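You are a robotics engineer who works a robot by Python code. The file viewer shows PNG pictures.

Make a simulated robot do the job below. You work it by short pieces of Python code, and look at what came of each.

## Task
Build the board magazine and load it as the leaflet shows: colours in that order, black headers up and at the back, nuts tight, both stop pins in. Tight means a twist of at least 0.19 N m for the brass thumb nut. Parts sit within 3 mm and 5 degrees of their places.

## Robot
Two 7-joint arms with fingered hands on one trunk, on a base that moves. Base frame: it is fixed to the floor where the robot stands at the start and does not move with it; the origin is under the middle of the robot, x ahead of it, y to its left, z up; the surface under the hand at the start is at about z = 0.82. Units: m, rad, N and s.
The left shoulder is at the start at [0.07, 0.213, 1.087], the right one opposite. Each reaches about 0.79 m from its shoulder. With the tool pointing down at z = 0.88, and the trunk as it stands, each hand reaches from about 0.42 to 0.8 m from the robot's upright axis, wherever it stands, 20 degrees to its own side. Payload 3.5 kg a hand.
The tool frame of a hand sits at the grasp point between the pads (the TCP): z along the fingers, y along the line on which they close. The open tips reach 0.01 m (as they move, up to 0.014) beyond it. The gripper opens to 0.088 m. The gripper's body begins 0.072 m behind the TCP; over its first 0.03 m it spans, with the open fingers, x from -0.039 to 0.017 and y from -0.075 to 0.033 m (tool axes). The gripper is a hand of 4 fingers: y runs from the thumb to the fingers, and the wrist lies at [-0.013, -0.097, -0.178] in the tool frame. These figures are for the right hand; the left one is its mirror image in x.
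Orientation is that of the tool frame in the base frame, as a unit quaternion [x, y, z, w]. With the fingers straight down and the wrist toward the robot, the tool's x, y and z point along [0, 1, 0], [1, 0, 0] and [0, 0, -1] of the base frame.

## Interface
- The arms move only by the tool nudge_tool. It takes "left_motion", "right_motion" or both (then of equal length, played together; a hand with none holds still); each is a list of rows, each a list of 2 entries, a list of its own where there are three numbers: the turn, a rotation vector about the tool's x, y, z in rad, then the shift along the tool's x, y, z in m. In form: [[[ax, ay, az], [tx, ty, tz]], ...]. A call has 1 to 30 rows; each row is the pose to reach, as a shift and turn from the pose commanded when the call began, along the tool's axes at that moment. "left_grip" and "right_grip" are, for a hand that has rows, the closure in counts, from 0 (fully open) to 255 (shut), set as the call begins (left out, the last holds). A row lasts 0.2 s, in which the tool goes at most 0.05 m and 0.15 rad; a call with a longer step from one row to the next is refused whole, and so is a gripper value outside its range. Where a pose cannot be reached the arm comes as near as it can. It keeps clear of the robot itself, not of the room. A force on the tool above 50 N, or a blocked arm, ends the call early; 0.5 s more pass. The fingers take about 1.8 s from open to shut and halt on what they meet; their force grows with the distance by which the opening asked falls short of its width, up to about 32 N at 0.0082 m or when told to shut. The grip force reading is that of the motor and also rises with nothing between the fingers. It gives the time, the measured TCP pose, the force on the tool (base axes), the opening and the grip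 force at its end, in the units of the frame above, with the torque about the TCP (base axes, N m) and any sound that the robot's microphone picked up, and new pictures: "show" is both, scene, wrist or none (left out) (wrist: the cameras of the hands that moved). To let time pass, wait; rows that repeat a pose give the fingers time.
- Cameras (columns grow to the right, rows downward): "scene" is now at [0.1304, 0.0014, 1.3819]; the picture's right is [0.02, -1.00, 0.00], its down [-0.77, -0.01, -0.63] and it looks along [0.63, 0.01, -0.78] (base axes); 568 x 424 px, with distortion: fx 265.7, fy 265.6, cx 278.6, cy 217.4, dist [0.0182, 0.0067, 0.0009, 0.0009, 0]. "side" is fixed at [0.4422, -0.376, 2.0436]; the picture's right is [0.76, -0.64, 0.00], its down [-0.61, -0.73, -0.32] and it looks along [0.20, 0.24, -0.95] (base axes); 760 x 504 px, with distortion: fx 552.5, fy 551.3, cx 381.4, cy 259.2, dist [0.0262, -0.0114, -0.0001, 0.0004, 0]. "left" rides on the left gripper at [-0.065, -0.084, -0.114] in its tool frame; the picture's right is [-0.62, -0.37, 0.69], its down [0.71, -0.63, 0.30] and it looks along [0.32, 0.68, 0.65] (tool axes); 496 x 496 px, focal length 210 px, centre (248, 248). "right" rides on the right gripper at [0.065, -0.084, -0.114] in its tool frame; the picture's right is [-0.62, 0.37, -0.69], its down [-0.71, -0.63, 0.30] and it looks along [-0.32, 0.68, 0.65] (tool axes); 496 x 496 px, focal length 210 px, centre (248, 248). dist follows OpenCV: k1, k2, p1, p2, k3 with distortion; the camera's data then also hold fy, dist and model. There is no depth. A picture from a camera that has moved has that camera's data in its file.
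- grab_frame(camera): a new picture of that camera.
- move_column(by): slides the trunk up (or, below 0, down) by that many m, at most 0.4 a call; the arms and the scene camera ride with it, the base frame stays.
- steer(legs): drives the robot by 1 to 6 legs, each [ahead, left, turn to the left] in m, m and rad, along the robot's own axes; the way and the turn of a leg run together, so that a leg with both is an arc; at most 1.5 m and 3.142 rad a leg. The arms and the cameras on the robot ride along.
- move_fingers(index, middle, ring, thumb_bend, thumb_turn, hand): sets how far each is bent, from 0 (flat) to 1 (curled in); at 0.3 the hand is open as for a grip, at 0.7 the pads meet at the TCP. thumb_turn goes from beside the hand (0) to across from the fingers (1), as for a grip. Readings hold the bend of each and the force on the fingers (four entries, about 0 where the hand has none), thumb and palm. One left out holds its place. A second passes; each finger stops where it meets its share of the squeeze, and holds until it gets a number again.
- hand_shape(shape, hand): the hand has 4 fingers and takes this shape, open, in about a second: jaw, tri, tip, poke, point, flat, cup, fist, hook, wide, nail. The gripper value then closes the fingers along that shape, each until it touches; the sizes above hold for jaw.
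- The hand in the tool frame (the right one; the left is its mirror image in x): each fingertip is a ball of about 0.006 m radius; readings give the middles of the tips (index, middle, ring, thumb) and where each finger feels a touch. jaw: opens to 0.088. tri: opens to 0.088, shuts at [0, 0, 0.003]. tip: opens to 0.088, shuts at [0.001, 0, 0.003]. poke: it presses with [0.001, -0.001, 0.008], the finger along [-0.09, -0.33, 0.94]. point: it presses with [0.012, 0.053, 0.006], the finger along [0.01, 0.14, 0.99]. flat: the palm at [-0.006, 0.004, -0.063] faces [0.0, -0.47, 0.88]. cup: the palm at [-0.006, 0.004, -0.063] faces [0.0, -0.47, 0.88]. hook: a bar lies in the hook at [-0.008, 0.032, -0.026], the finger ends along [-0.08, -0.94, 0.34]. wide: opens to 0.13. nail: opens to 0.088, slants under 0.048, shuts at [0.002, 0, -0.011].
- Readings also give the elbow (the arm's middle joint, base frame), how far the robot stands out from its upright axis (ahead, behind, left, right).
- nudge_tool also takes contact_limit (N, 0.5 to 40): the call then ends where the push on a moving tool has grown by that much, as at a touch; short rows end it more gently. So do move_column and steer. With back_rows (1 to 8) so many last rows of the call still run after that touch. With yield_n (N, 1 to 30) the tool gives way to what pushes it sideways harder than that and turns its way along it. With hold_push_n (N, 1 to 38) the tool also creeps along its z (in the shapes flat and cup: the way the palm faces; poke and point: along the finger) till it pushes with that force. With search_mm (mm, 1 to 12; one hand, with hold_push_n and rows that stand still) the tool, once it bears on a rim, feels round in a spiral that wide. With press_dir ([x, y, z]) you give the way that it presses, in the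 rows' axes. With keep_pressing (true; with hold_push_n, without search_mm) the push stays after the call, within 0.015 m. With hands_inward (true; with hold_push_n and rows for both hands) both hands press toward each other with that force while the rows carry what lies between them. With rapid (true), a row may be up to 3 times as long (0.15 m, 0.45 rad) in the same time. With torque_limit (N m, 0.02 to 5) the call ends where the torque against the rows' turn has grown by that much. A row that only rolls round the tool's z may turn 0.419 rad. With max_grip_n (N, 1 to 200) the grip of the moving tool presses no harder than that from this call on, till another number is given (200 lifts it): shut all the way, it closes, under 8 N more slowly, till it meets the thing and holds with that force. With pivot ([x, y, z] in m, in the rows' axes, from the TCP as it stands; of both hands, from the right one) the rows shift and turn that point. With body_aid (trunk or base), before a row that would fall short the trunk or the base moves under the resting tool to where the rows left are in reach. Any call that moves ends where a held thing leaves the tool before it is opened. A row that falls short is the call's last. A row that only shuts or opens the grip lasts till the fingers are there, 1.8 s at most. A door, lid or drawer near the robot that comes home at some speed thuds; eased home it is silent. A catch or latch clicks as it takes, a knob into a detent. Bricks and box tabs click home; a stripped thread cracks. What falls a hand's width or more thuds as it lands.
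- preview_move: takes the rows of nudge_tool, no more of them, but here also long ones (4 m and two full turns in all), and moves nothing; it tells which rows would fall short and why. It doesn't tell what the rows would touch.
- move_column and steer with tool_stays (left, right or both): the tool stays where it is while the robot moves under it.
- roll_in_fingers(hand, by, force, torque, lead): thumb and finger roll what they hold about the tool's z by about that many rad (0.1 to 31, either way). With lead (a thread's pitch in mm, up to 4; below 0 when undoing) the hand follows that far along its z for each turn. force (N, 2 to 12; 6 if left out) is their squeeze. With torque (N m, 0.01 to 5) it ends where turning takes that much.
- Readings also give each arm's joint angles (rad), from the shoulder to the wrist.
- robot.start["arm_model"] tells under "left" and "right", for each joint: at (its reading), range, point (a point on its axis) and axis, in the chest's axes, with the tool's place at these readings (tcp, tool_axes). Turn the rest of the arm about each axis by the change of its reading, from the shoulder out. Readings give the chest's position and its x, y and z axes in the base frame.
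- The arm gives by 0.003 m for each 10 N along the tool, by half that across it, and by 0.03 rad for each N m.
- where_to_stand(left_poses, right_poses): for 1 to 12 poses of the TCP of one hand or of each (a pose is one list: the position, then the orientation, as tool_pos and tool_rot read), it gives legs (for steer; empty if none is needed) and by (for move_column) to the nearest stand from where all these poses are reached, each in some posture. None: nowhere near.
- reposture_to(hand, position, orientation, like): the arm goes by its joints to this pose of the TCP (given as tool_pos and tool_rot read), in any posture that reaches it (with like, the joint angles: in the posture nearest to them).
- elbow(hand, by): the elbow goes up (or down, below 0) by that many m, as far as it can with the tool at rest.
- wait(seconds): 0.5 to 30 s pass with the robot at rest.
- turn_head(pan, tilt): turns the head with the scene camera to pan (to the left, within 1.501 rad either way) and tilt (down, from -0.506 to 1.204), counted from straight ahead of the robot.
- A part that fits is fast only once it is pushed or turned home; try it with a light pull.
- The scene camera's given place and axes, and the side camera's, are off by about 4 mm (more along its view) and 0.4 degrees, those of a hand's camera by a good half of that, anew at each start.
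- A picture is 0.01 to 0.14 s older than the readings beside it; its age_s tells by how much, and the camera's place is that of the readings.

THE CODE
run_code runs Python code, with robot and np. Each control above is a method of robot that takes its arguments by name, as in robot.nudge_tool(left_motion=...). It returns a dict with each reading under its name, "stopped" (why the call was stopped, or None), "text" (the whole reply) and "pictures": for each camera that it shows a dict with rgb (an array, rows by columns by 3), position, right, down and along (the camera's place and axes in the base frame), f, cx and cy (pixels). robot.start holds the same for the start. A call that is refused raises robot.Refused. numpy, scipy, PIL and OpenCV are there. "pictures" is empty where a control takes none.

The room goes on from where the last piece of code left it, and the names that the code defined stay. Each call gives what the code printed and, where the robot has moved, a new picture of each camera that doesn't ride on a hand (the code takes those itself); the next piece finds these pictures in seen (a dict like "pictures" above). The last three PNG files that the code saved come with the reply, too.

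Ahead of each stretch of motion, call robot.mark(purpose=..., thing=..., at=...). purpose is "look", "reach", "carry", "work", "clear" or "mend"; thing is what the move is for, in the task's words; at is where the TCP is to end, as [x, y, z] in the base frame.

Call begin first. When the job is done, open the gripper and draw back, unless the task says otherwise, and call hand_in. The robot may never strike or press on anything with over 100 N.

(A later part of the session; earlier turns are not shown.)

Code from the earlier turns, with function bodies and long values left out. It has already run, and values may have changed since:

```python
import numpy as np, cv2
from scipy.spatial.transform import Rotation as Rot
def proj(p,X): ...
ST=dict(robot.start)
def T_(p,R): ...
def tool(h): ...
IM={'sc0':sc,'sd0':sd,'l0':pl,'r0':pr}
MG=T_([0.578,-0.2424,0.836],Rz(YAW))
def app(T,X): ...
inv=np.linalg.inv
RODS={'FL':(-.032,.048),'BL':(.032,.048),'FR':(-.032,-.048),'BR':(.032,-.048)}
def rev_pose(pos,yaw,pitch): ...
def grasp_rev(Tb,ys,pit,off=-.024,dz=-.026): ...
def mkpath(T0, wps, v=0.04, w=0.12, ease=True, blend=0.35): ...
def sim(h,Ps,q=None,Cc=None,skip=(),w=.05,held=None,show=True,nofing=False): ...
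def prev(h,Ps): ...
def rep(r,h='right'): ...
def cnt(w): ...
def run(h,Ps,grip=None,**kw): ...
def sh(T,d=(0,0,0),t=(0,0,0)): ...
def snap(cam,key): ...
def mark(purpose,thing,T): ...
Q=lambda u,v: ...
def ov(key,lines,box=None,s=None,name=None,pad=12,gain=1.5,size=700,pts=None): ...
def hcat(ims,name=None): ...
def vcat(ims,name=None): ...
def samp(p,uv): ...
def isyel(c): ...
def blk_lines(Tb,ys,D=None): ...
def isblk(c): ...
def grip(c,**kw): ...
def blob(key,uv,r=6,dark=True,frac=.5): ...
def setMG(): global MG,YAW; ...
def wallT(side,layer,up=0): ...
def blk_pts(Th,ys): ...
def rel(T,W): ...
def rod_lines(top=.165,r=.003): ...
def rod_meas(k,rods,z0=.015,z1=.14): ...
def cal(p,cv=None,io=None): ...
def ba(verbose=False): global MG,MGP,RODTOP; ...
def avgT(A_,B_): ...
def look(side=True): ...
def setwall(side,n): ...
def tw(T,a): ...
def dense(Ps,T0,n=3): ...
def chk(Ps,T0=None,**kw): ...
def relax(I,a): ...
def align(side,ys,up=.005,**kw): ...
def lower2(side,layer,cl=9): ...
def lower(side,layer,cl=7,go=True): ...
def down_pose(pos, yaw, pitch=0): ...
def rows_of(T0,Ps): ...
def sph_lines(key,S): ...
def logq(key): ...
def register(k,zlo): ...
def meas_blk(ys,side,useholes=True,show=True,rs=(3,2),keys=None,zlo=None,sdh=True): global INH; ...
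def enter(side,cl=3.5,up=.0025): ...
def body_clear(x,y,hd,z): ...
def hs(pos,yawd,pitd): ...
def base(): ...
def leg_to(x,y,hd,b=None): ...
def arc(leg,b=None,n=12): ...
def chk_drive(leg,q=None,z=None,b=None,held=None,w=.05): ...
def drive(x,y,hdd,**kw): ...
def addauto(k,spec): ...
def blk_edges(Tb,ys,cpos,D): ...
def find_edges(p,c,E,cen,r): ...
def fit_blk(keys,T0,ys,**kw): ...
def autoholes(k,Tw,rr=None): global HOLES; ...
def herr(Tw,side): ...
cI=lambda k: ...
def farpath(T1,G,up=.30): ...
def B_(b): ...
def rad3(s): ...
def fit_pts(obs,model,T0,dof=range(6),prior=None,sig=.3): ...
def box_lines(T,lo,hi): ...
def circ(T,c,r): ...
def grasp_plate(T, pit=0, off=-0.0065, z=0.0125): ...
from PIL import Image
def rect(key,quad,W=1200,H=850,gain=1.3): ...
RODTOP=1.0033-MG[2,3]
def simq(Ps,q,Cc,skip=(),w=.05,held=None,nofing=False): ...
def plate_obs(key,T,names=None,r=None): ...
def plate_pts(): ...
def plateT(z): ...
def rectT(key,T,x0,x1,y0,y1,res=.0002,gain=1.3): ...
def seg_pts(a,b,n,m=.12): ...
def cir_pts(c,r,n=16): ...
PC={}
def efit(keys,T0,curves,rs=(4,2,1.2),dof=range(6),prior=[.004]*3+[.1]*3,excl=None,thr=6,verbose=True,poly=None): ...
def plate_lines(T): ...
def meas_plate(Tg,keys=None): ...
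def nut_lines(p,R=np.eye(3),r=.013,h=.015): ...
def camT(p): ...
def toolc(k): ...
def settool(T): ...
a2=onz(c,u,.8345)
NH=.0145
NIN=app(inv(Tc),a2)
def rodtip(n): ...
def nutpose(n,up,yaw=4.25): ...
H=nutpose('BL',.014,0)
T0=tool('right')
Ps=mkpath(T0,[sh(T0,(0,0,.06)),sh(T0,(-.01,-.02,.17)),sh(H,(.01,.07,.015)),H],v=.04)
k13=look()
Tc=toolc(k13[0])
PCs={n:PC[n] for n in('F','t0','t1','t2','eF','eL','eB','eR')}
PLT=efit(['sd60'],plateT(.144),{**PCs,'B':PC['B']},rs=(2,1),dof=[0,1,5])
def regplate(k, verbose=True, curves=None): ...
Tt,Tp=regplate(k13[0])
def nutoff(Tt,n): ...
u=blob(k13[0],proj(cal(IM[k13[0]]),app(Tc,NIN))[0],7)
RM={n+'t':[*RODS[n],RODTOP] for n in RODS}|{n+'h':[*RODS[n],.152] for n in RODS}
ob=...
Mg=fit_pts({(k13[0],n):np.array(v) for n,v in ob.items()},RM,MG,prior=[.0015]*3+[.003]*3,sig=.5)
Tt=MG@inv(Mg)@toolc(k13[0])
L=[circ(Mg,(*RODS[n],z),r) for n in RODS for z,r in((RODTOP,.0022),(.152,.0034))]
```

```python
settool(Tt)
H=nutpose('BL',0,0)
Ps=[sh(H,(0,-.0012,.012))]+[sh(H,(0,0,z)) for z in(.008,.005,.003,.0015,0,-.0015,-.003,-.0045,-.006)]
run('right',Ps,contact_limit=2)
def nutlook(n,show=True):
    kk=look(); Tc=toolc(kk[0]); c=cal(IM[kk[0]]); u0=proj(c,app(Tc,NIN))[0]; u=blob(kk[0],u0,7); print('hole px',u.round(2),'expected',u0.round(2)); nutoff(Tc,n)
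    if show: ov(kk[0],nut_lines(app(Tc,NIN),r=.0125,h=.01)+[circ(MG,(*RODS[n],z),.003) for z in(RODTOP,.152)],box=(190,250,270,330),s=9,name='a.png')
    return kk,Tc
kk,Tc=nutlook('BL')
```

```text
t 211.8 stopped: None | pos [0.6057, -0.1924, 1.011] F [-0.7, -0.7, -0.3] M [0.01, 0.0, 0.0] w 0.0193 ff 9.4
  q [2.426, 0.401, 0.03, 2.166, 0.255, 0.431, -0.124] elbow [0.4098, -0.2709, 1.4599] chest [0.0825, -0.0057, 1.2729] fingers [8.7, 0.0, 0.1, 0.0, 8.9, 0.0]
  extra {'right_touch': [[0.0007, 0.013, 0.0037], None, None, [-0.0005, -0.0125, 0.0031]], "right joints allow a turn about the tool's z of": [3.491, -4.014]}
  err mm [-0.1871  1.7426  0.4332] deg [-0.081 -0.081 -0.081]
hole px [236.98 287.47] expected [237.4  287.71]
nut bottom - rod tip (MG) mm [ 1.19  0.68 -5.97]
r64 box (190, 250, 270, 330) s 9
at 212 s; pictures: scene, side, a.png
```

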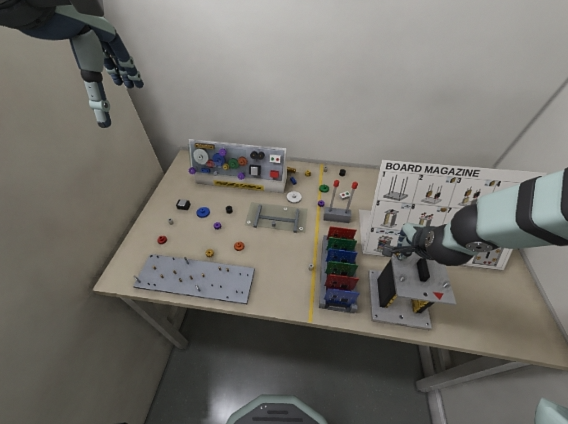

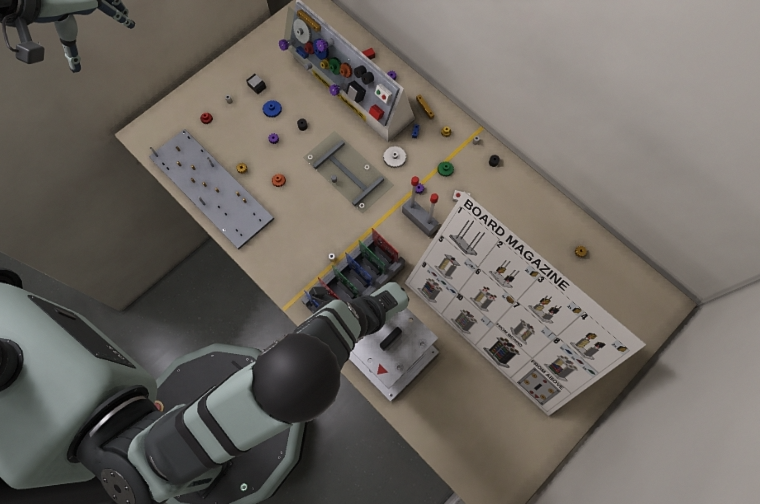

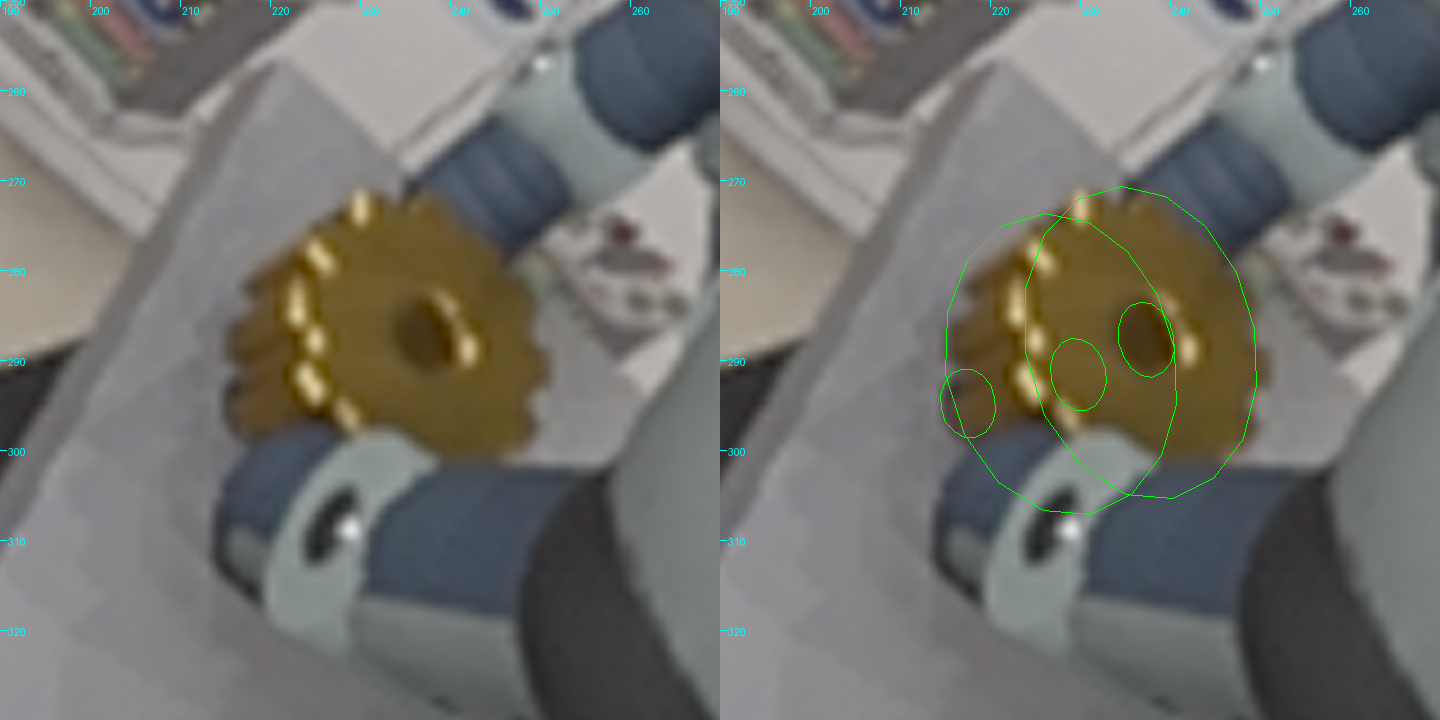

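```python
T0=tool('right')
run('right',[sh(T0,(0,0,-z)) for z in np.arange(1,8)*.0013],contact_limit=2.5)
kk,Tc=nutlook('BL')
```

```text
t 213.3 stopped: stopped in row 5 (right hand): the force on the tool changed by as much as was asked; the commanded pose now lies on the row's line, as far along as the tool got | pos [0.6069, -0.1934, 1.0058] F [0.1, -3.1, -0.7] M [0.0, 0.0, 0.01] w 0.0194 ff 10.5
  q [2.409, 0.403, 0.03, 2.162, 0.251, 0.443, -0.126] elbow [0.4095, -0.2697, 1.4587] chest [0.0827, -0.0051, 1.2717] fingers [9.1, 0.1, 0.0, 0.0, 8.9, 0.0]
  extra {'right_touch': [[-0.0004, 0.013, 0.0024], None, None, [-0.0001, -0.0131, 0.0022]], "right joints allow a turn about the tool's z of": [4.014, -4.014], 'stopped in row 5 (right hand)': "the force on the tool changed by as much as was asked; the commanded pose now lies on the row's line, as far along as the tool got"}
  err mm [ 1.2 -1.   3.9] deg [-0.0809  0.081  -0.0001]
hole px [238.23 288.81] expected [237.41 287.71]
nut bottom - rod tip (MG) mm [ -0.88   0.8  -11.05]
r65 box (190, 250, 270, 330) s 9
at 213 s; pictures: scene, side, a.png
```

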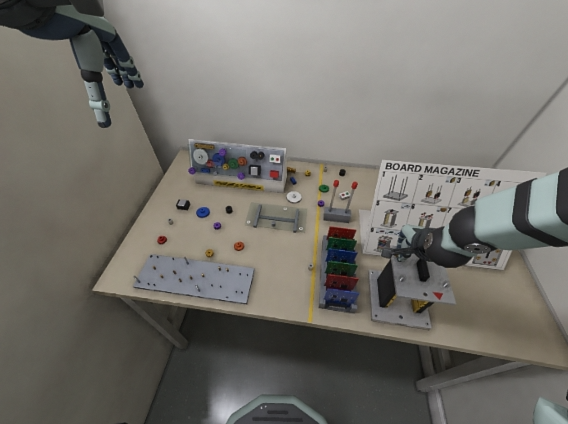

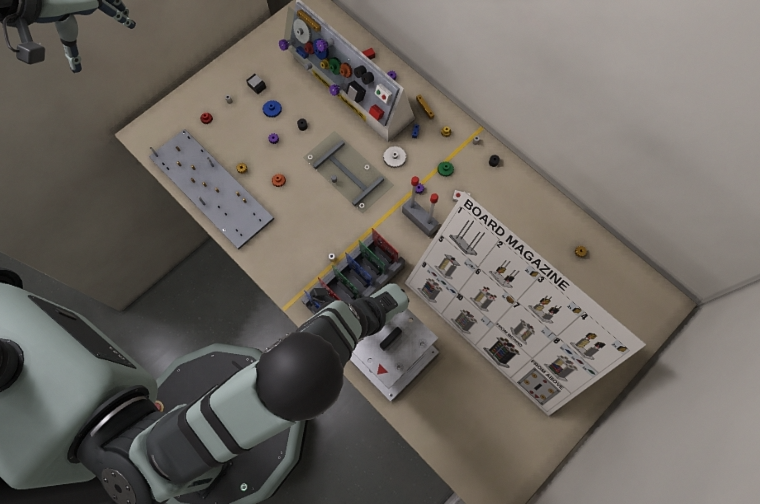

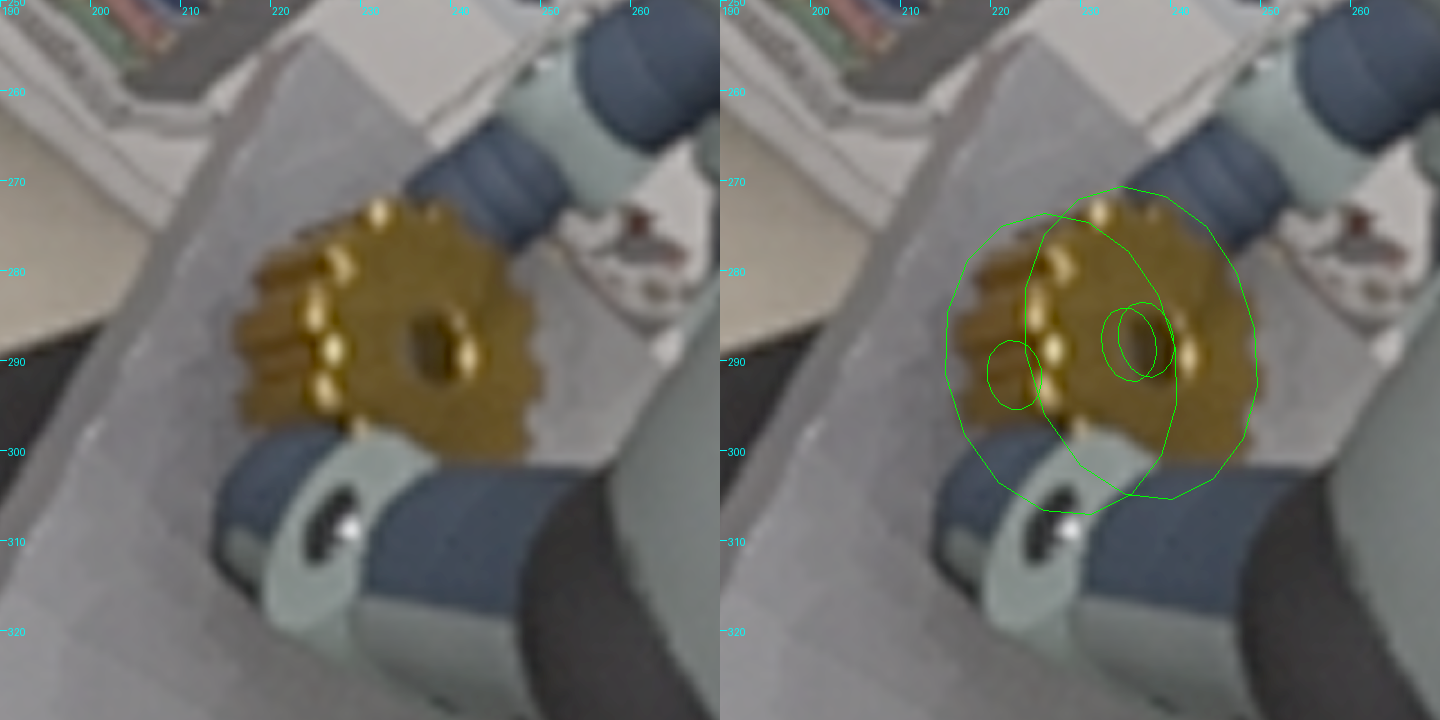

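```python
mark('work','brass thumb nut',sh(tool('right'),(0,0,-.004)))
r=robot.roll_in_fingers(hand='right',by=6.3,force=6,torque=.24,lead=1.0)
rep(r); print(r['text'][:700]); print(r['right_fingertips'])
kk,Tc=nutlook('BL')
```

```text
t 233.8 stopped: None | pos [0.6055, -0.1915, 1.0059] F [-0.1, 0.4, -0.1] M [0.01, 0.01, 0.0] w 0.0249 ff 0.1
  q [2.405, 0.401, 0.033, 2.161, 0.25, 0.445, -0.124] elbow [0.4115, -0.2727, 1.4555] chest [0.0822, -0.0046, 1.2733] fingers [0.0, 0.0, 0.0, 0.1, 0.0, 0.0]
  extra {'fingers rolled': 6.388, 'strokes': 10}
time: 233.8
left_tool_pos: [0.4852, 0.2941, 1.3926]
left_tool_rot: [0.63, 0.776, -0.001, -0.001]
left_wrist_force: [0.2, 0.1, -0.6]
left_wrist_torque: [0.02, -0.06, -0.02]
left_gripper_width: 0.0876
left_finger_force: 0.1
left_shape: jaw
left_bend: [0.3, 0.3, 0.3, 0.3, 0.97]
left_finger forces: [0.1, 0.0, 0.0, 0.0, 0.1, 0.0]
left_fingertips: [[-0.005, 0.0491, 0.0022], [0.0085, 0.0495, 0.0026], [0.0227, 0.0501, 0.0008], [-0.0002, -0.0498, 0.0003]]
left_joint angles: [2.964, 0.525, 0.864, 1.655, 1.243, -0.602, -0.571]
left_elbow: [0.1385, 0.3571, 1.5349]
right_tool_pos: [0.6055, -0.1915, 1.0059]
right_tool_rot: [0.708, 0.707, -0.001, 0.001]
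right_wrist_force: [-0.1, 0.4, -0.1]
right_wrist_torq
[[0.0082, 0.0194, 0.004], [-0.007, -0.0016, -0.0428], [-0.0206, -0.004, -0.05], [-0.008, -0.0183, 0.0027]]
hole px [238.9  290.97] expected [237.4 287.7]
nut bottom - rod tip (MG) mm [  0.84   3.07 -10.99]
r66 box (190, 250, 270, 330) s 9
at 234 s; pictures: scene, side, a.png
```

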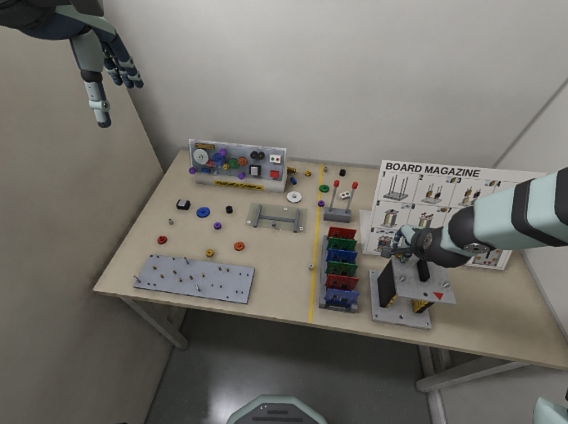

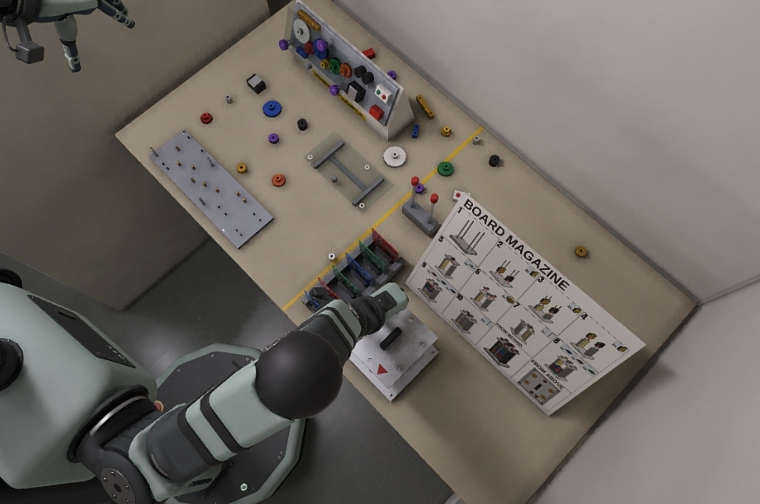

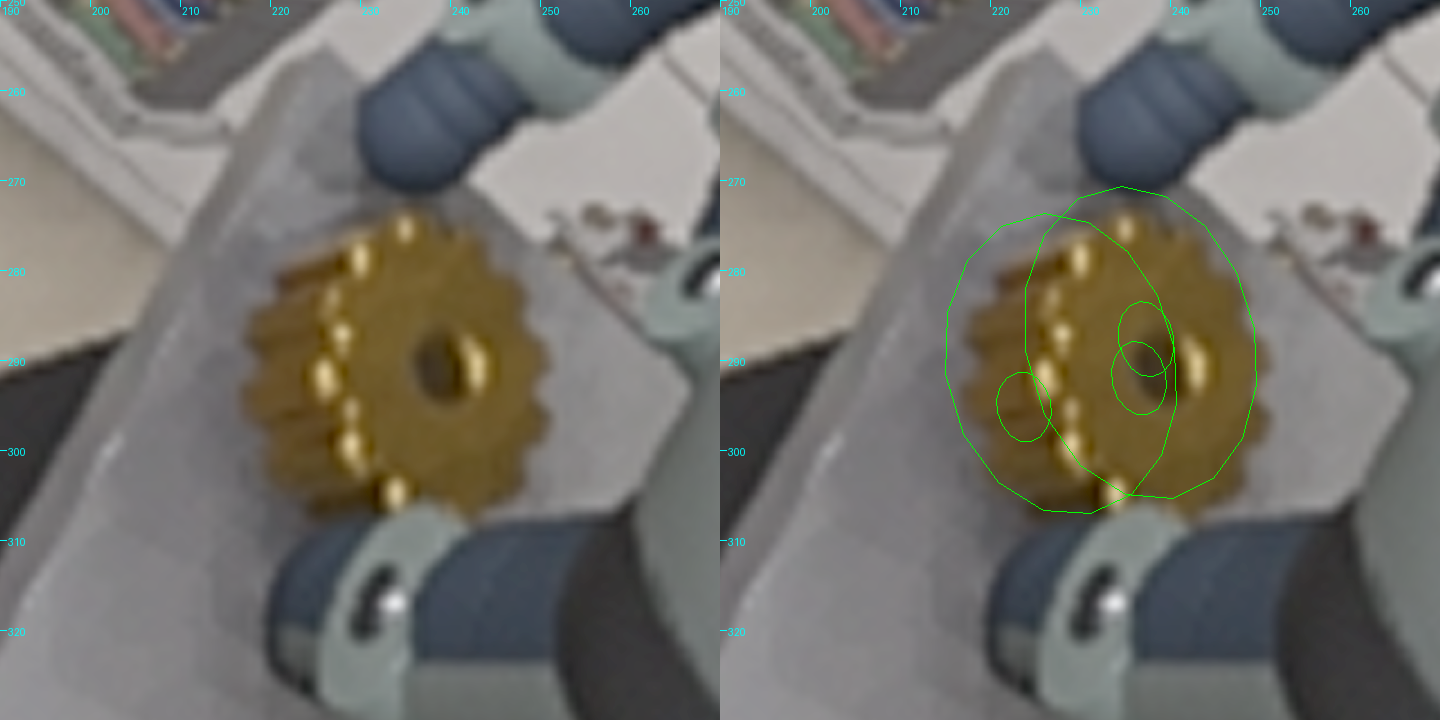

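```python
def nutheight(k,n):
    c=cal(IM[k]); u0=proj(c,rodtip(n))[0]; u=blob(k,u0+[1,0],7)
    zs=np.arange(-.004,.008,.0001); U=proj(c,rodtip(n)+zs[:,None]*[0,0,1]); d=np.linalg.norm(U-u,axis=1); print('nut top over rod tip mm %.1f (miss %.1f px)'%(zs[d.argmin()]*1000,d.min())); return zs[d.argmin()],u
z,u=nutheight(kk[0],'BL')
settool((lambda T:T)(Tc))
Tn=Tc.copy(); Tn[:2,3]=rodtip('BL')[:2]+[0,.0002]; Tn[2,3]-=.0008
run('right',[Tn,Tn])
r=robot.roll_in_fingers(hand='right',by=25,force=6,torque=.24,lead=1.0)
rep(r); print(r['text'][-700:]); print(r['right_fingertips'])
kk,Tc=nutlook('BL'); nutheight(kk[0],'BL')
```

```text
nut top over rod tip mm 2.6 (miss 0.5 px)
t 234.7 stopped: None | pos [0.6068, -0.195, 1.0034] F [0.0, 0.9, 0.0] M [-0.01, 0.02, -0.01] w 0.027 ff 0.1
  q [2.403, 0.412, 0.023, 2.159, 0.241, 0.447, -0.14] elbow [0.4153, -0.2733, 1.4532] chest [0.0823, -0.0047, 1.2733] fingers [0.0, 0.0, 0.0, 0.1, 0.0, 0.0]
  extra {"right joints allow a turn about the tool's z of": [4.014, -4.014]}
  err mm [ 0.5132 -1.1733 -1.3748] deg [0.0481 0.0104 0.0513]
t 302.4 stopped: it turns too hard, or the strokes slip, at about 0.13 N m | pos [0.6043, -0.2161, 0.9973] F [0.0, 0.6, 1.3] M [-0.08, -0.07, 0.02] w 0.0335 ff 0.0
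  q [1.742, 0.616, 0.922, 0.892, 1.482, -1.077, 2.756] elbow [0.4689, -0.2976, 1.2983] chest [0.0815, -0.0053, 1.2708] fingers [0.5, 0.0, 0.0, 0.0, 1.4, 0.0]
  extra {'left_mean force': [0.0, -0.12, -0.06], 'right_mean force': [-0.33, 0.07, 0.84], 'right_touch': [[-0.0051, 0.021, 0.0034], None, None, [0.002, -0.0263, 0.0097]], 'fingers rolled': 17.767, 'strokes': 24}
t_fingertips: [[0.0018, 0.0224, 0.0036], [-0.0073, -0.0029, -0.0395], [-0.0211, -0.0061, -0.0459], [0.0, -0.0237, 0.0027]]
right_touch: [[-0.0051, 0.021, 0.0034], -, -, [0.002, -0.0263, 0.0097]]
right_joint angles: [1.742, 0.616, 0.922, 0.892, 1.482, -1.077, 2.756]
right_elbow: [0.4689, -0.2976, 1.2983]
trunk travel left (down, up): [-0.834, 0.006]
robot x, y, heading: [0.077, -0.0033, 0.204]
stands out: [0.591, 0.265, 0.418, 0.45]
chest position: [0.0815, -0.0053, 1.2708]
chest axes: [[0.9791, 0.2034, -0.0028], [-0.2034, 0.9791, 0.0002], [0.0028, 0.0003, 1.0]]
head pan, tilt: [0.016, 0.885]
fingers rolled: 17.767
strokes: 24
stopped: it turns too hard, or the strokes slip, at about 0.13 N m
[[0.0018, 0.0224, 0.0036], [-0.0073, -0.0029, -0.0395], [-0.0211, -0.0061, -0.0459], [0.0, -0.0237, 0.0027]]
hole px [241.79 289.98] expected [237.4  287.71]
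nut bottom - rod tip (MG) mm [ -3.62 -21.91 -18.5 ]
r67 box (190, 250, 270, 330) s 9
nut top over rod tip mm 7.0 (miss 3.2 px)
at 302 s; pictures: scene, side, a.png
```

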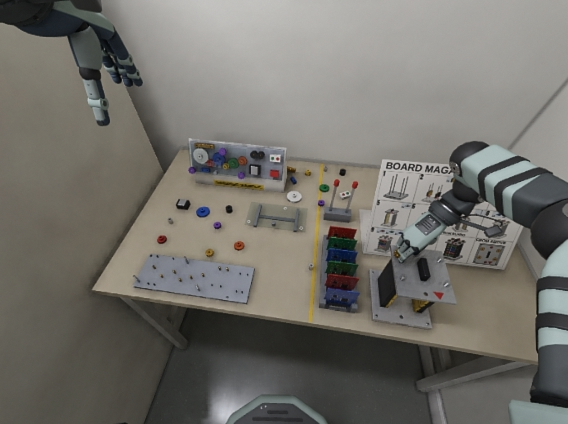

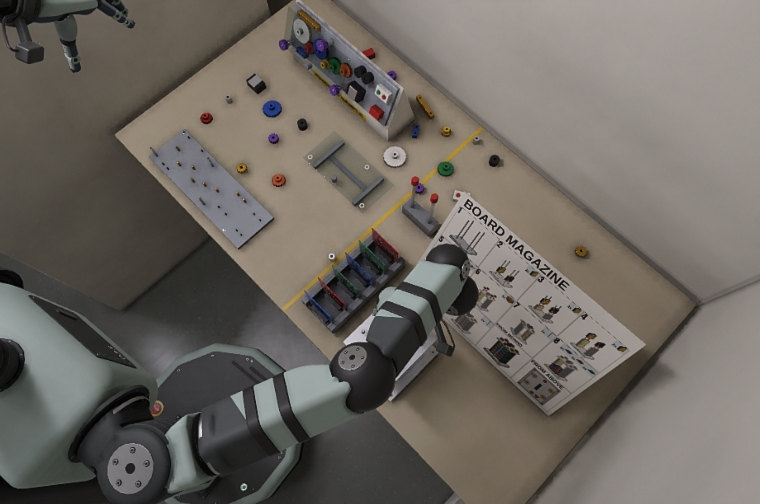

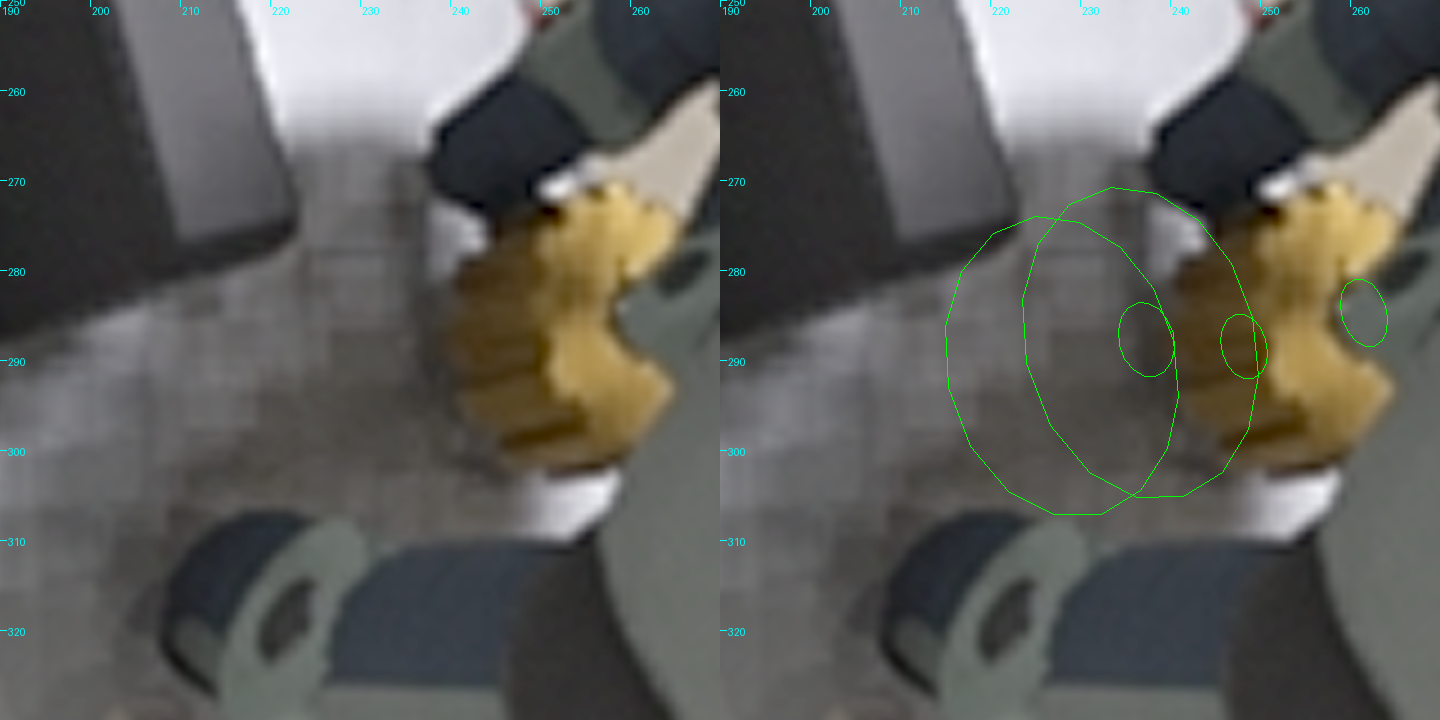

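```python
print(tool('right')); print(r['text'][r['text'].find('right_tool_pos'):])
Image.fromarray(IM[kk[0]]['rgb']).resize((992,992),Image.BICUBIC).save('a.png')
L=plate_lines(plateT(.144))+nut_lines(rodtip('BL'),r=.0125,h=.01)
ov(kk[2],L,size=800,name='b.png',pad=25)
ov(kk[0],nut_lines(rodtip('BL')-[0,0,.0006],r=.0125,h=.01),size=600,pad=15,name='c.png')
```

```text
[[-0.7579 -0.6522 -0.0164  0.6043]
 [-0.6522  0.758  -0.0018 -0.2161]
 [ 0.0136  0.0093 -0.9999  0.9973]
 [ 0.      0.      0.      1.    ]]
right_tool_pos: [0.6043, -0.2161, 0.9973]
right_tool_rot: [-0.348, 0.938, 0.002, -0.008]
right_wrist_force: [0.0, 0.6, 1.3]
right_mean force: [-0.33, 0.07, 0.84]
right_wrist_torque: [-0.08, -0.07, 0.02]
right_gripper_width: 0.0335
right_finger_force: 0.0
right_shape: tip
right_bend: [0.54, 0.93, 0.95, 0.55, 1.0]
right_finger forces: [0.5, 0.0, 0.0, 0.0, 1.4, 0.0]
right_fingertips: [[0.0018, 0.0224, 0.0036], [-0.0073, -0.0029, -0.0395], [-0.0211, -0.0061, -0.0459], [0.0, -0.0237, 0.0027]]
right_touch: [[-0.0051, 0.021, 0.0034], -, -, [0.002, -0.0263, 0.0097]]
right_joint angles: [1.742, 0.616, 0.922, 0.892, 1.482, -1.077, 2.756]
right_elbow: [0.4689, -0.2976, 1.2983]
trunk travel left (down, up): [-0.834, 0.006]
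robot x, y, heading: [0.077, -0.0033, 0.204]
stands out: [0.591, 0.265, 0.418, 0.45]
chest position: [0.0815, -0.0053, 1.2708]
chest axes: [[0.9791, 0.2034, -0.0028], [-0.2034, 0.9791, 0.0002], [0.0028, 0.0003, 1.0]]
head pan, tilt: [0.016, 0.885]
fingers rolled: 17.767
strokes: 24
stopped: it turns too hard, or the strokes slip, at about 0.13 N m
sc67 box (365, 219, 481, 328) s 6
r67 box (225, 254, 286, 317) s 9
at 302 s; pictures: a.png, b.png, c.png
```

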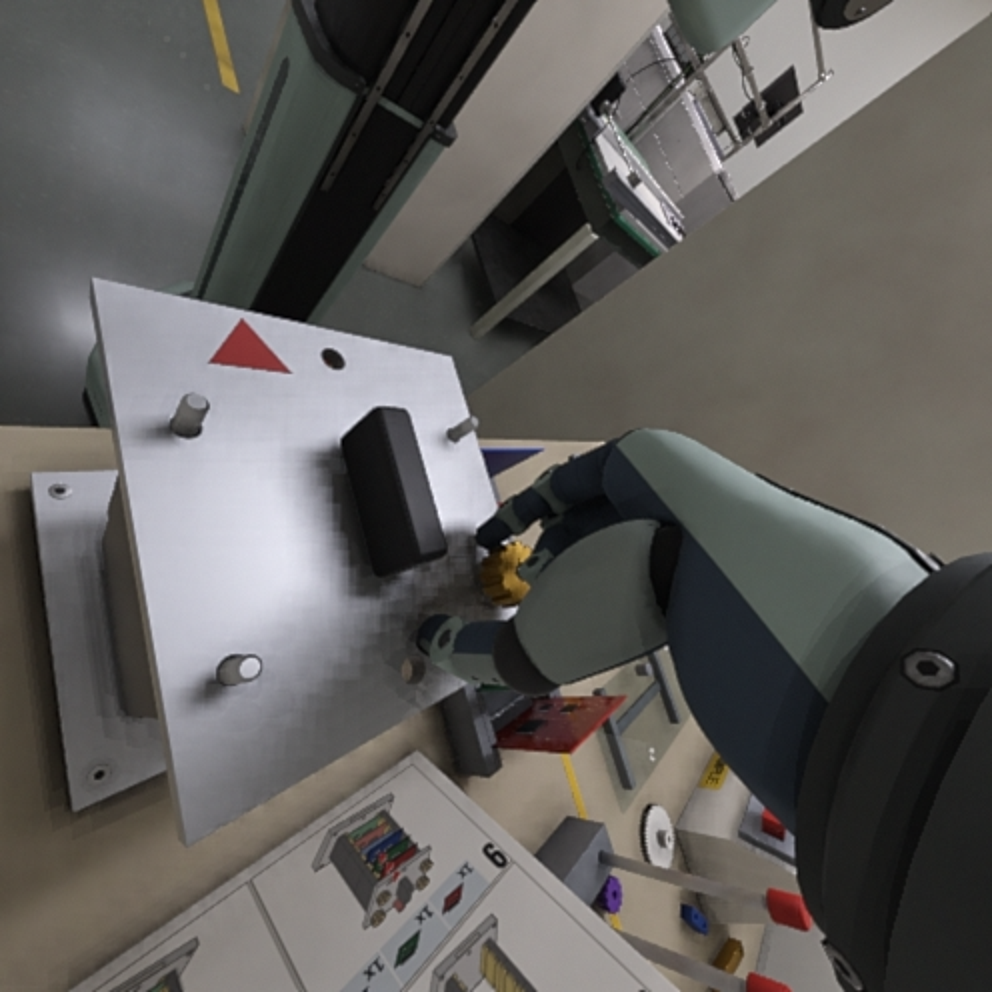

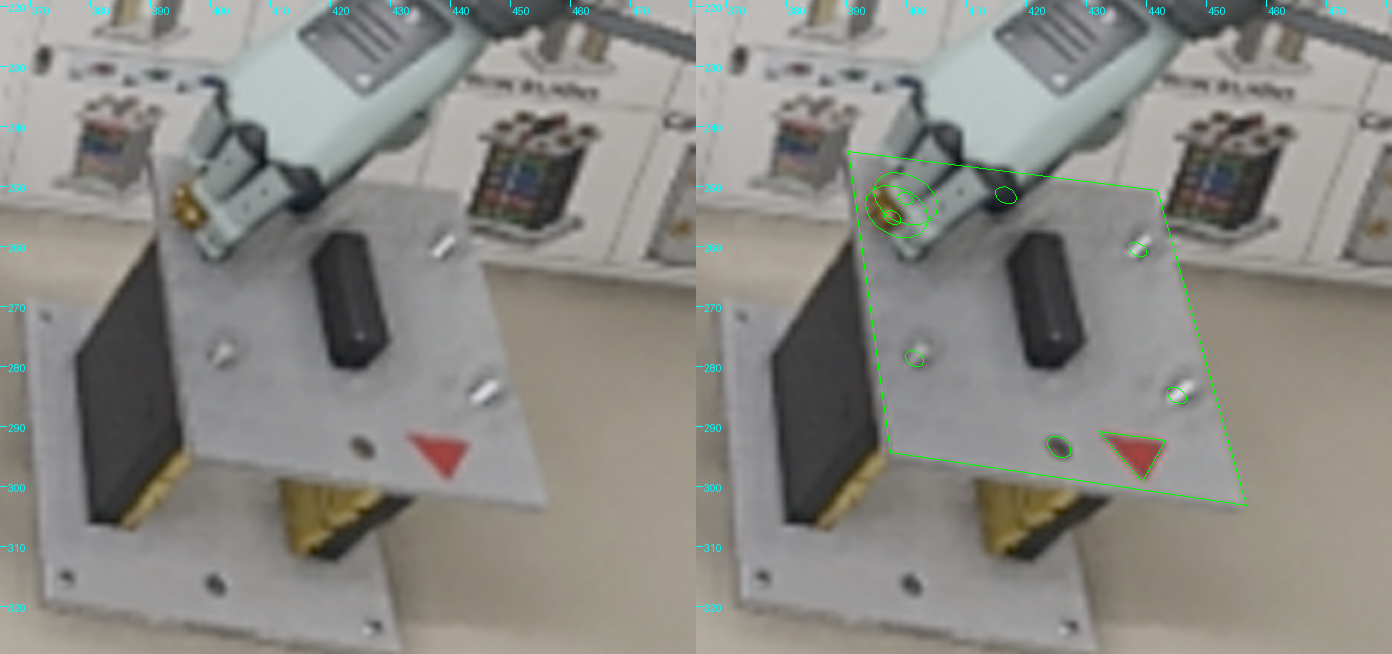

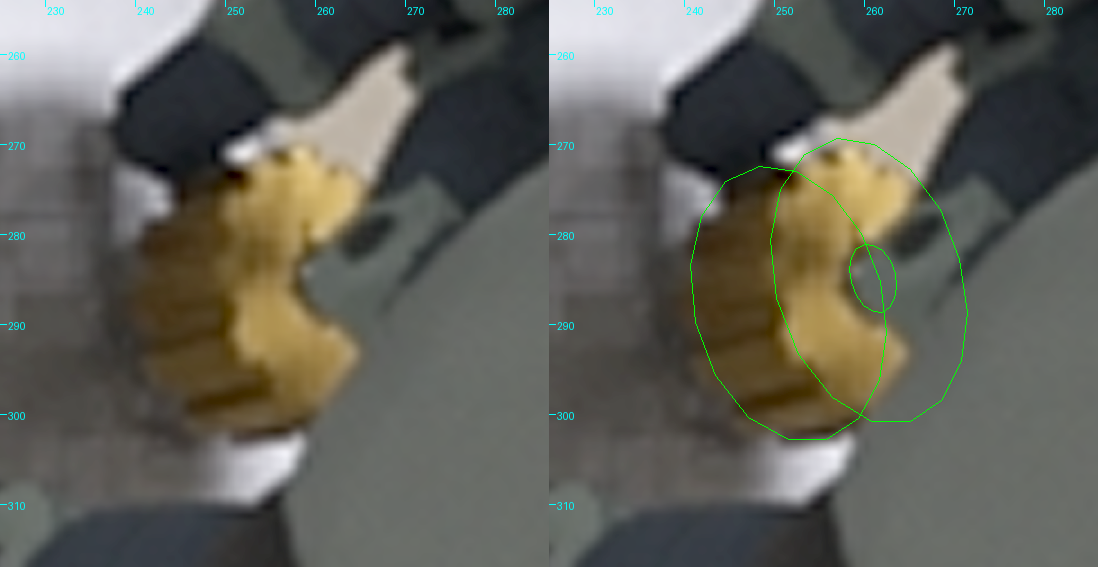

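```python
def nutgrip(n,yaw,dz=0): return down_pose(rodtip(n)+[0,0,-.0006-.0012+dz],np.radians(yaw))
T0=tool('right'); y0=np.degrees(np.arctan2(T0[1,1],T0[0,1]))-360; print(y0)
wps=[sh(T0,(0,0,.03))]+[nutgrip('BL',y,.03) for y in(y0+60,y0+130,y0+200)]+[nutgrip('BL',15,.022)]
Ps=mkpath(T0,wps,v=.02,w=.145)
chk(Ps,w=.04,skip=('plate',))
prev('right',Ps)
```

```text
-229.29370610718846
96 rows; ik err 0.0002; margin 0.00; q [ 2.42  0.15 -0.34  2.13 -0.36  0.32 -0.38] elbow [ 0.409 -0.209  1.472] 
   [(0.002, 'rodBL', 'finger', 0), (0.011, 'stackL', 'finger', 0), (0.014, 'handle', 'finger', 64), (0.03, 'rodFL', 'finger', 36), (0.038, 'stackR', 'finger', 0), (0.047, 'rodBR', 'finger', 4)]
every row is in reach
at 302 s; pictures: scene, side
```

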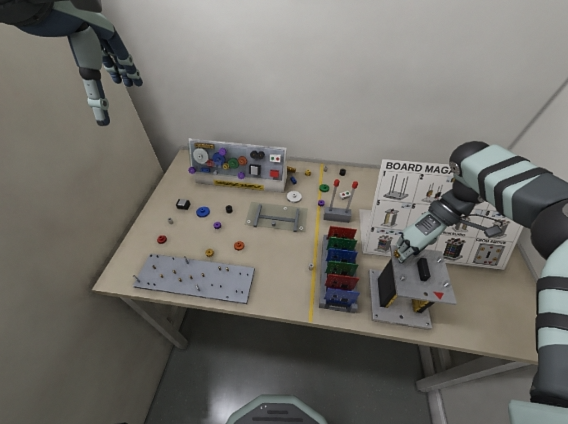

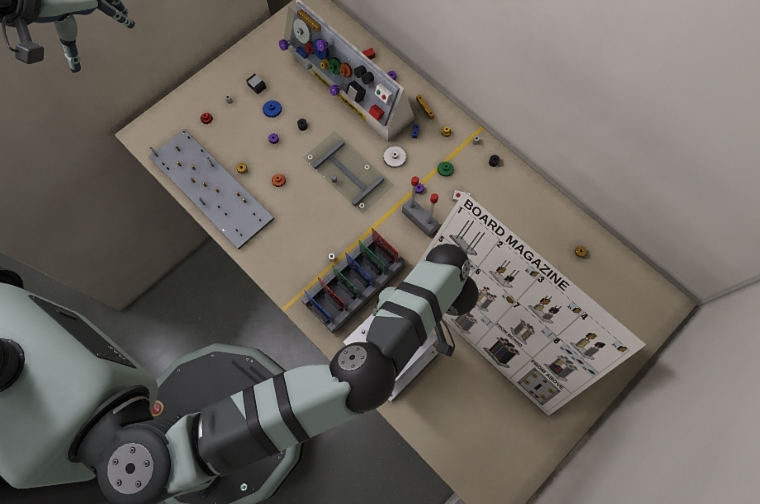

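```python
wps=[sh(T0,(0,0,.028))]+[nutgrip('BL',y,.03) for y in(y0+60,y0+130,y0+190)]+[nutgrip('BL',10,.022)]
Ps=mkpath(T0,wps,v=.025,w=.2); print(len(Ps))
mark('mend','brass thumb nut',nutgrip('BL',10))
run('right',Ps,grip=cnt(.04),rapid=True,max_grip_n=200)
kk=look(); Tc=toolc(kk[0]); nutheight(kk[0],'BL'); print(app(inv(Tc),rodtip('BL')))
ov(kk[0],nut_lines(rodtip('BL')-[0,0,.0006],r=.0125,h=.01),size=600,pad=15,name='a.png')
```

```text
23
t 307.4 stopped: None | pos [0.6059, -0.1932, 1.0231] F [-0.6, -0.3, 0.8] M [-0.02, 0.0, 0.01] w 0.0399 ff 0.1
  q [2.461, 0.188, -0.26, 2.162, -0.201, 0.344, -0.293] elbow [0.4016, -0.22, 1.4752] chest [0.0823, -0.0037, 1.2699] fingers [0.1, 0.0, 0.0, 0.0, 0.0, 0.0]
  extra {"right joints allow a turn about the tool's z of": [4.189, -3.84]}
  err mm [-0.3868  0.8267 -0.4   ] deg [-0.0878  0.0736  0.3009]
nut top over rod tip mm -0.0 (miss 2.9 px)
[-0.0012 -0.0001  0.0204]
r68 box (183, 263, 246, 327) s 9
at 307 s; pictures: scene, side, a.png
```

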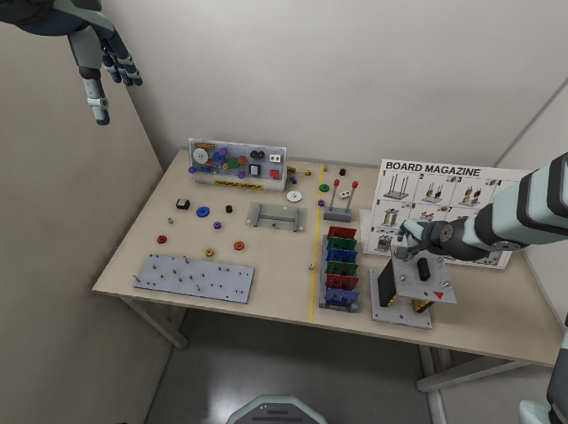

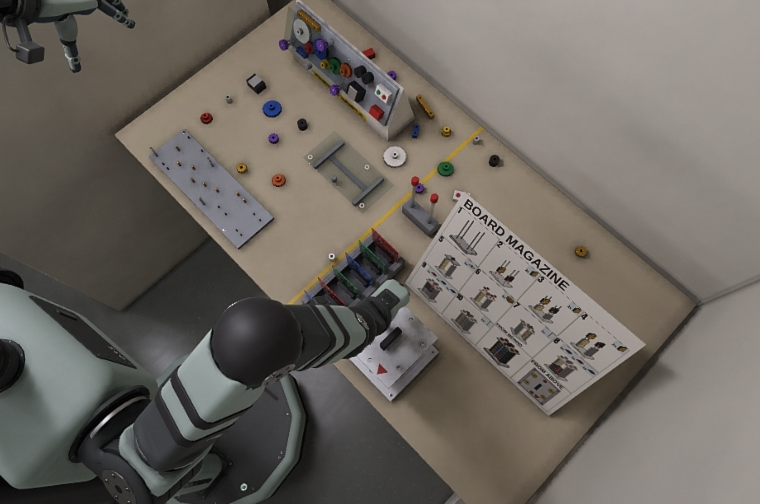

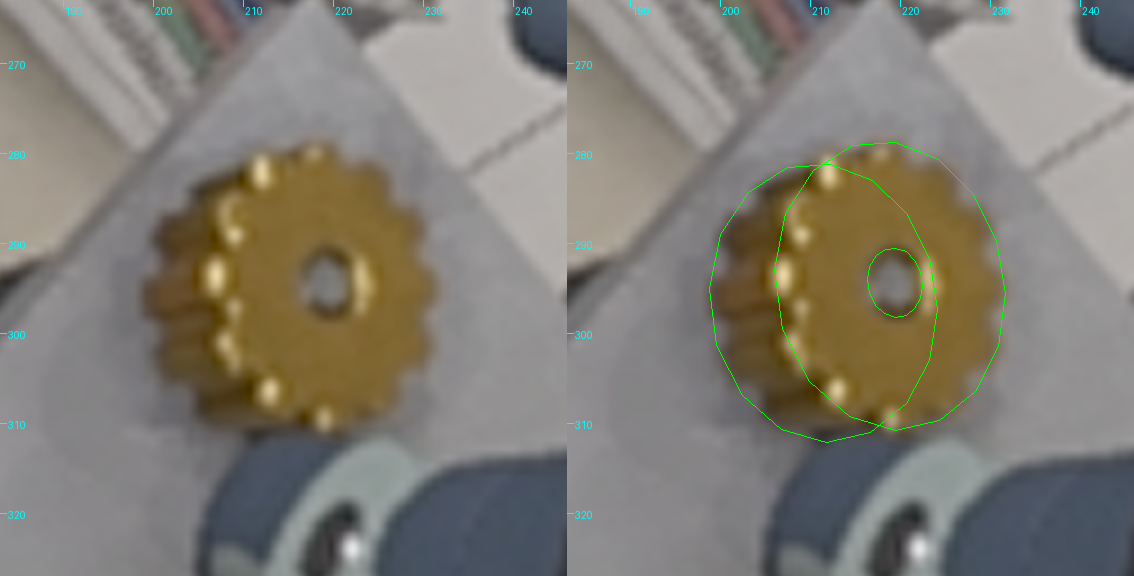

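```python
settool(Tc)
H=nutgrip('BL',10,-.001)
run('right',mkpath(tool('right'),[H],v=.009))
r=grip(255); print(r['right_fingertips'])
kk=look(); Tc=toolc(kk[0]); print(app(inv(Tc),rodtip('BL')))
ov(kk[0],nut_lines(rodtip('BL')-[0,0,.0006],r=.0125,h=.01),size=600,pad=15,name='a.png')
```

```text
t 308.4 stopped: None | pos [0.6065, -0.193, 1.0005] F [0.1, 0.7, -0.9] M [0.0, -0.01, -0.02] w 0.0399 ff 0.1
  q [2.382, 0.213, -0.25, 2.143, -0.215, 0.408, -0.305] elbow [0.4187, -0.222, 1.4582] chest [0.0824, -0.0033, 1.2699] fingers [0.1, 0.0, 0.1, 0.1, 0.0, 0.1]
  extra {"right joints allow a turn about the tool's z of": [4.189, -3.84]}
  err mm [ 0.2132  1.0267 -0.    ] deg [ 0.337  -0.1332 -0.1834]
t 310.1 stopped: None | pos [0.6058, -0.1926, 1.0021] F [0.9, 3.2, -0.2] M [0.01, -0.01, 0.05] w 0.0176 ff 32.0
  q [2.382, 0.213, -0.248, 2.145, -0.215, 0.41, -0.305] elbow [0.4202, -0.2206, 1.4588] chest [0.0824, -0.0025, 1.2696] fingers [25.4, 0.0, 0.1, 0.0, 23.6, 0.1]
  extra {'left_mean force': [-0.04, 0.06, -0.09], 'right_mean force': [0.57, 0.82, 0.26], 'right_touch': [[-0.0001, 0.0119, 0.0031], None, None, [-0.0005, -0.0113, 0.0021]], "right joints allow a turn about the tool's z of": [4.189, -3.84]}
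[[0.0005, 0.0138, 0.0024], [-0.0068, -0.0026, -0.0436], [-0.0204, -0.0057, -0.05], [-0.0002, -0.015, 0.0024]]
[-0.0016 -0.0003 -0.0031]
r69 box (202, 257, 267, 324) s 8
at 310 s; pictures: scene, side, a.png
```

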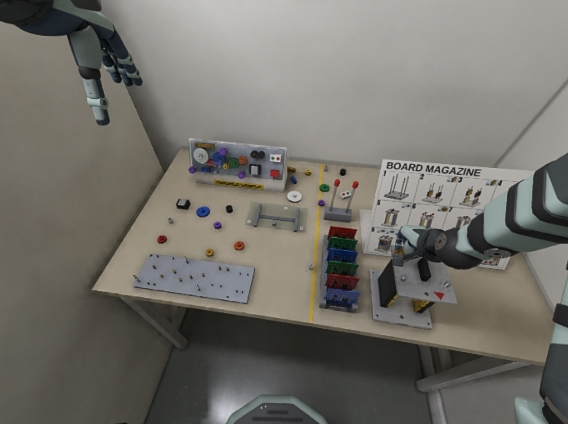

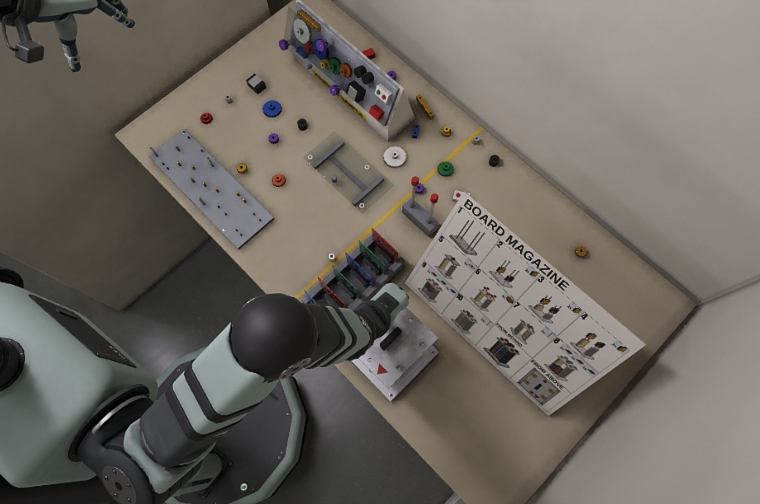

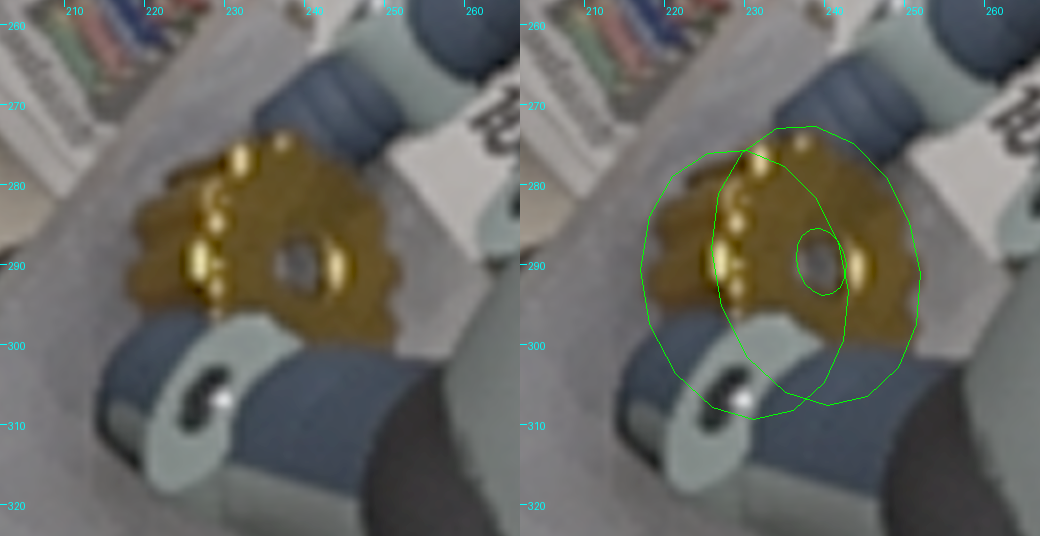

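```python
def twist(ang,step,lim,cen=(0,0)):
    rows=[]; n=int(round(ang/step))
    for i in range(1,n+1):
        a=i*step; f=min(1,i/3); rows.append([[0,0,float(a)],[float(cen[0]*f),float(cen[1]*f),0]])
    T0=tool('right'); r=rep(robot.nudge_tool(right_motion=rows,torque_limit=lim)); print('turned deg',np.degrees(Rot.from_matrix(T0[:3,:3].T@tool('right')[:3,:3]).as_rotvec()[2]),r['right_fingertips']); return r
mark('work','brass thumb nut',H)
r=twist(.72,.03,.21,(-.0013,0))
kk0=kk; kk=look(); Tc=toolc(kk[0]); print(app(inv(Tc),rodtip('BL')))
def nuttop(k,n,z=-.0006,res=.00008): return rectT(k,MG@T_([*RODS[n],RODTOP+z],np.eye(3)),-.02,.02,-.02,.02,res)
hcat([nuttop('r68','BL'),nuttop(kk0[0],'BL'),nuttop(kk[0],'BL')],'a.png')
```

```text
t 314.0 stopped: stopped in row 10 (right hand): the held thing left the tool; the commanded pose is now the measured one | pos [0.6182, -0.1874, 1.004] F [13.1, 4.9, -2.4] M [0.01, -0.04, -0.02] w 0.0126 ff 31.8
  q [2.37, 0.087, -0.155, 2.149, 0.033, 0.461, 0.164] elbow [0.4188, -0.1828, 1.4539] chest [0.0843, -0.0041, 1.2683] fingers [19.0, 0.1, 0.0, 0.0, 0.1, 0.0]
  extra {'right_touch': [[0.0007, 0.0014, -0.0002], None, None, None], "right joints allow a turn about the tool's z of": [4.014, -4.014], 'stopped in row 10 (right hand)': 'the held thing left the tool; the commanded pose is now the measured one'}
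turned deg 15.648910754374175 [[0.0022, 0.0005, -0.0005], [-0.0071, -0.0017, -0.0496], [-0.0209, -0.0033, -0.055], [0.0111, 0.014, -0.0109]]
[-0.0086 -0.0122  0.0007]
at 314 s; pictures: scene, side, a.png
```

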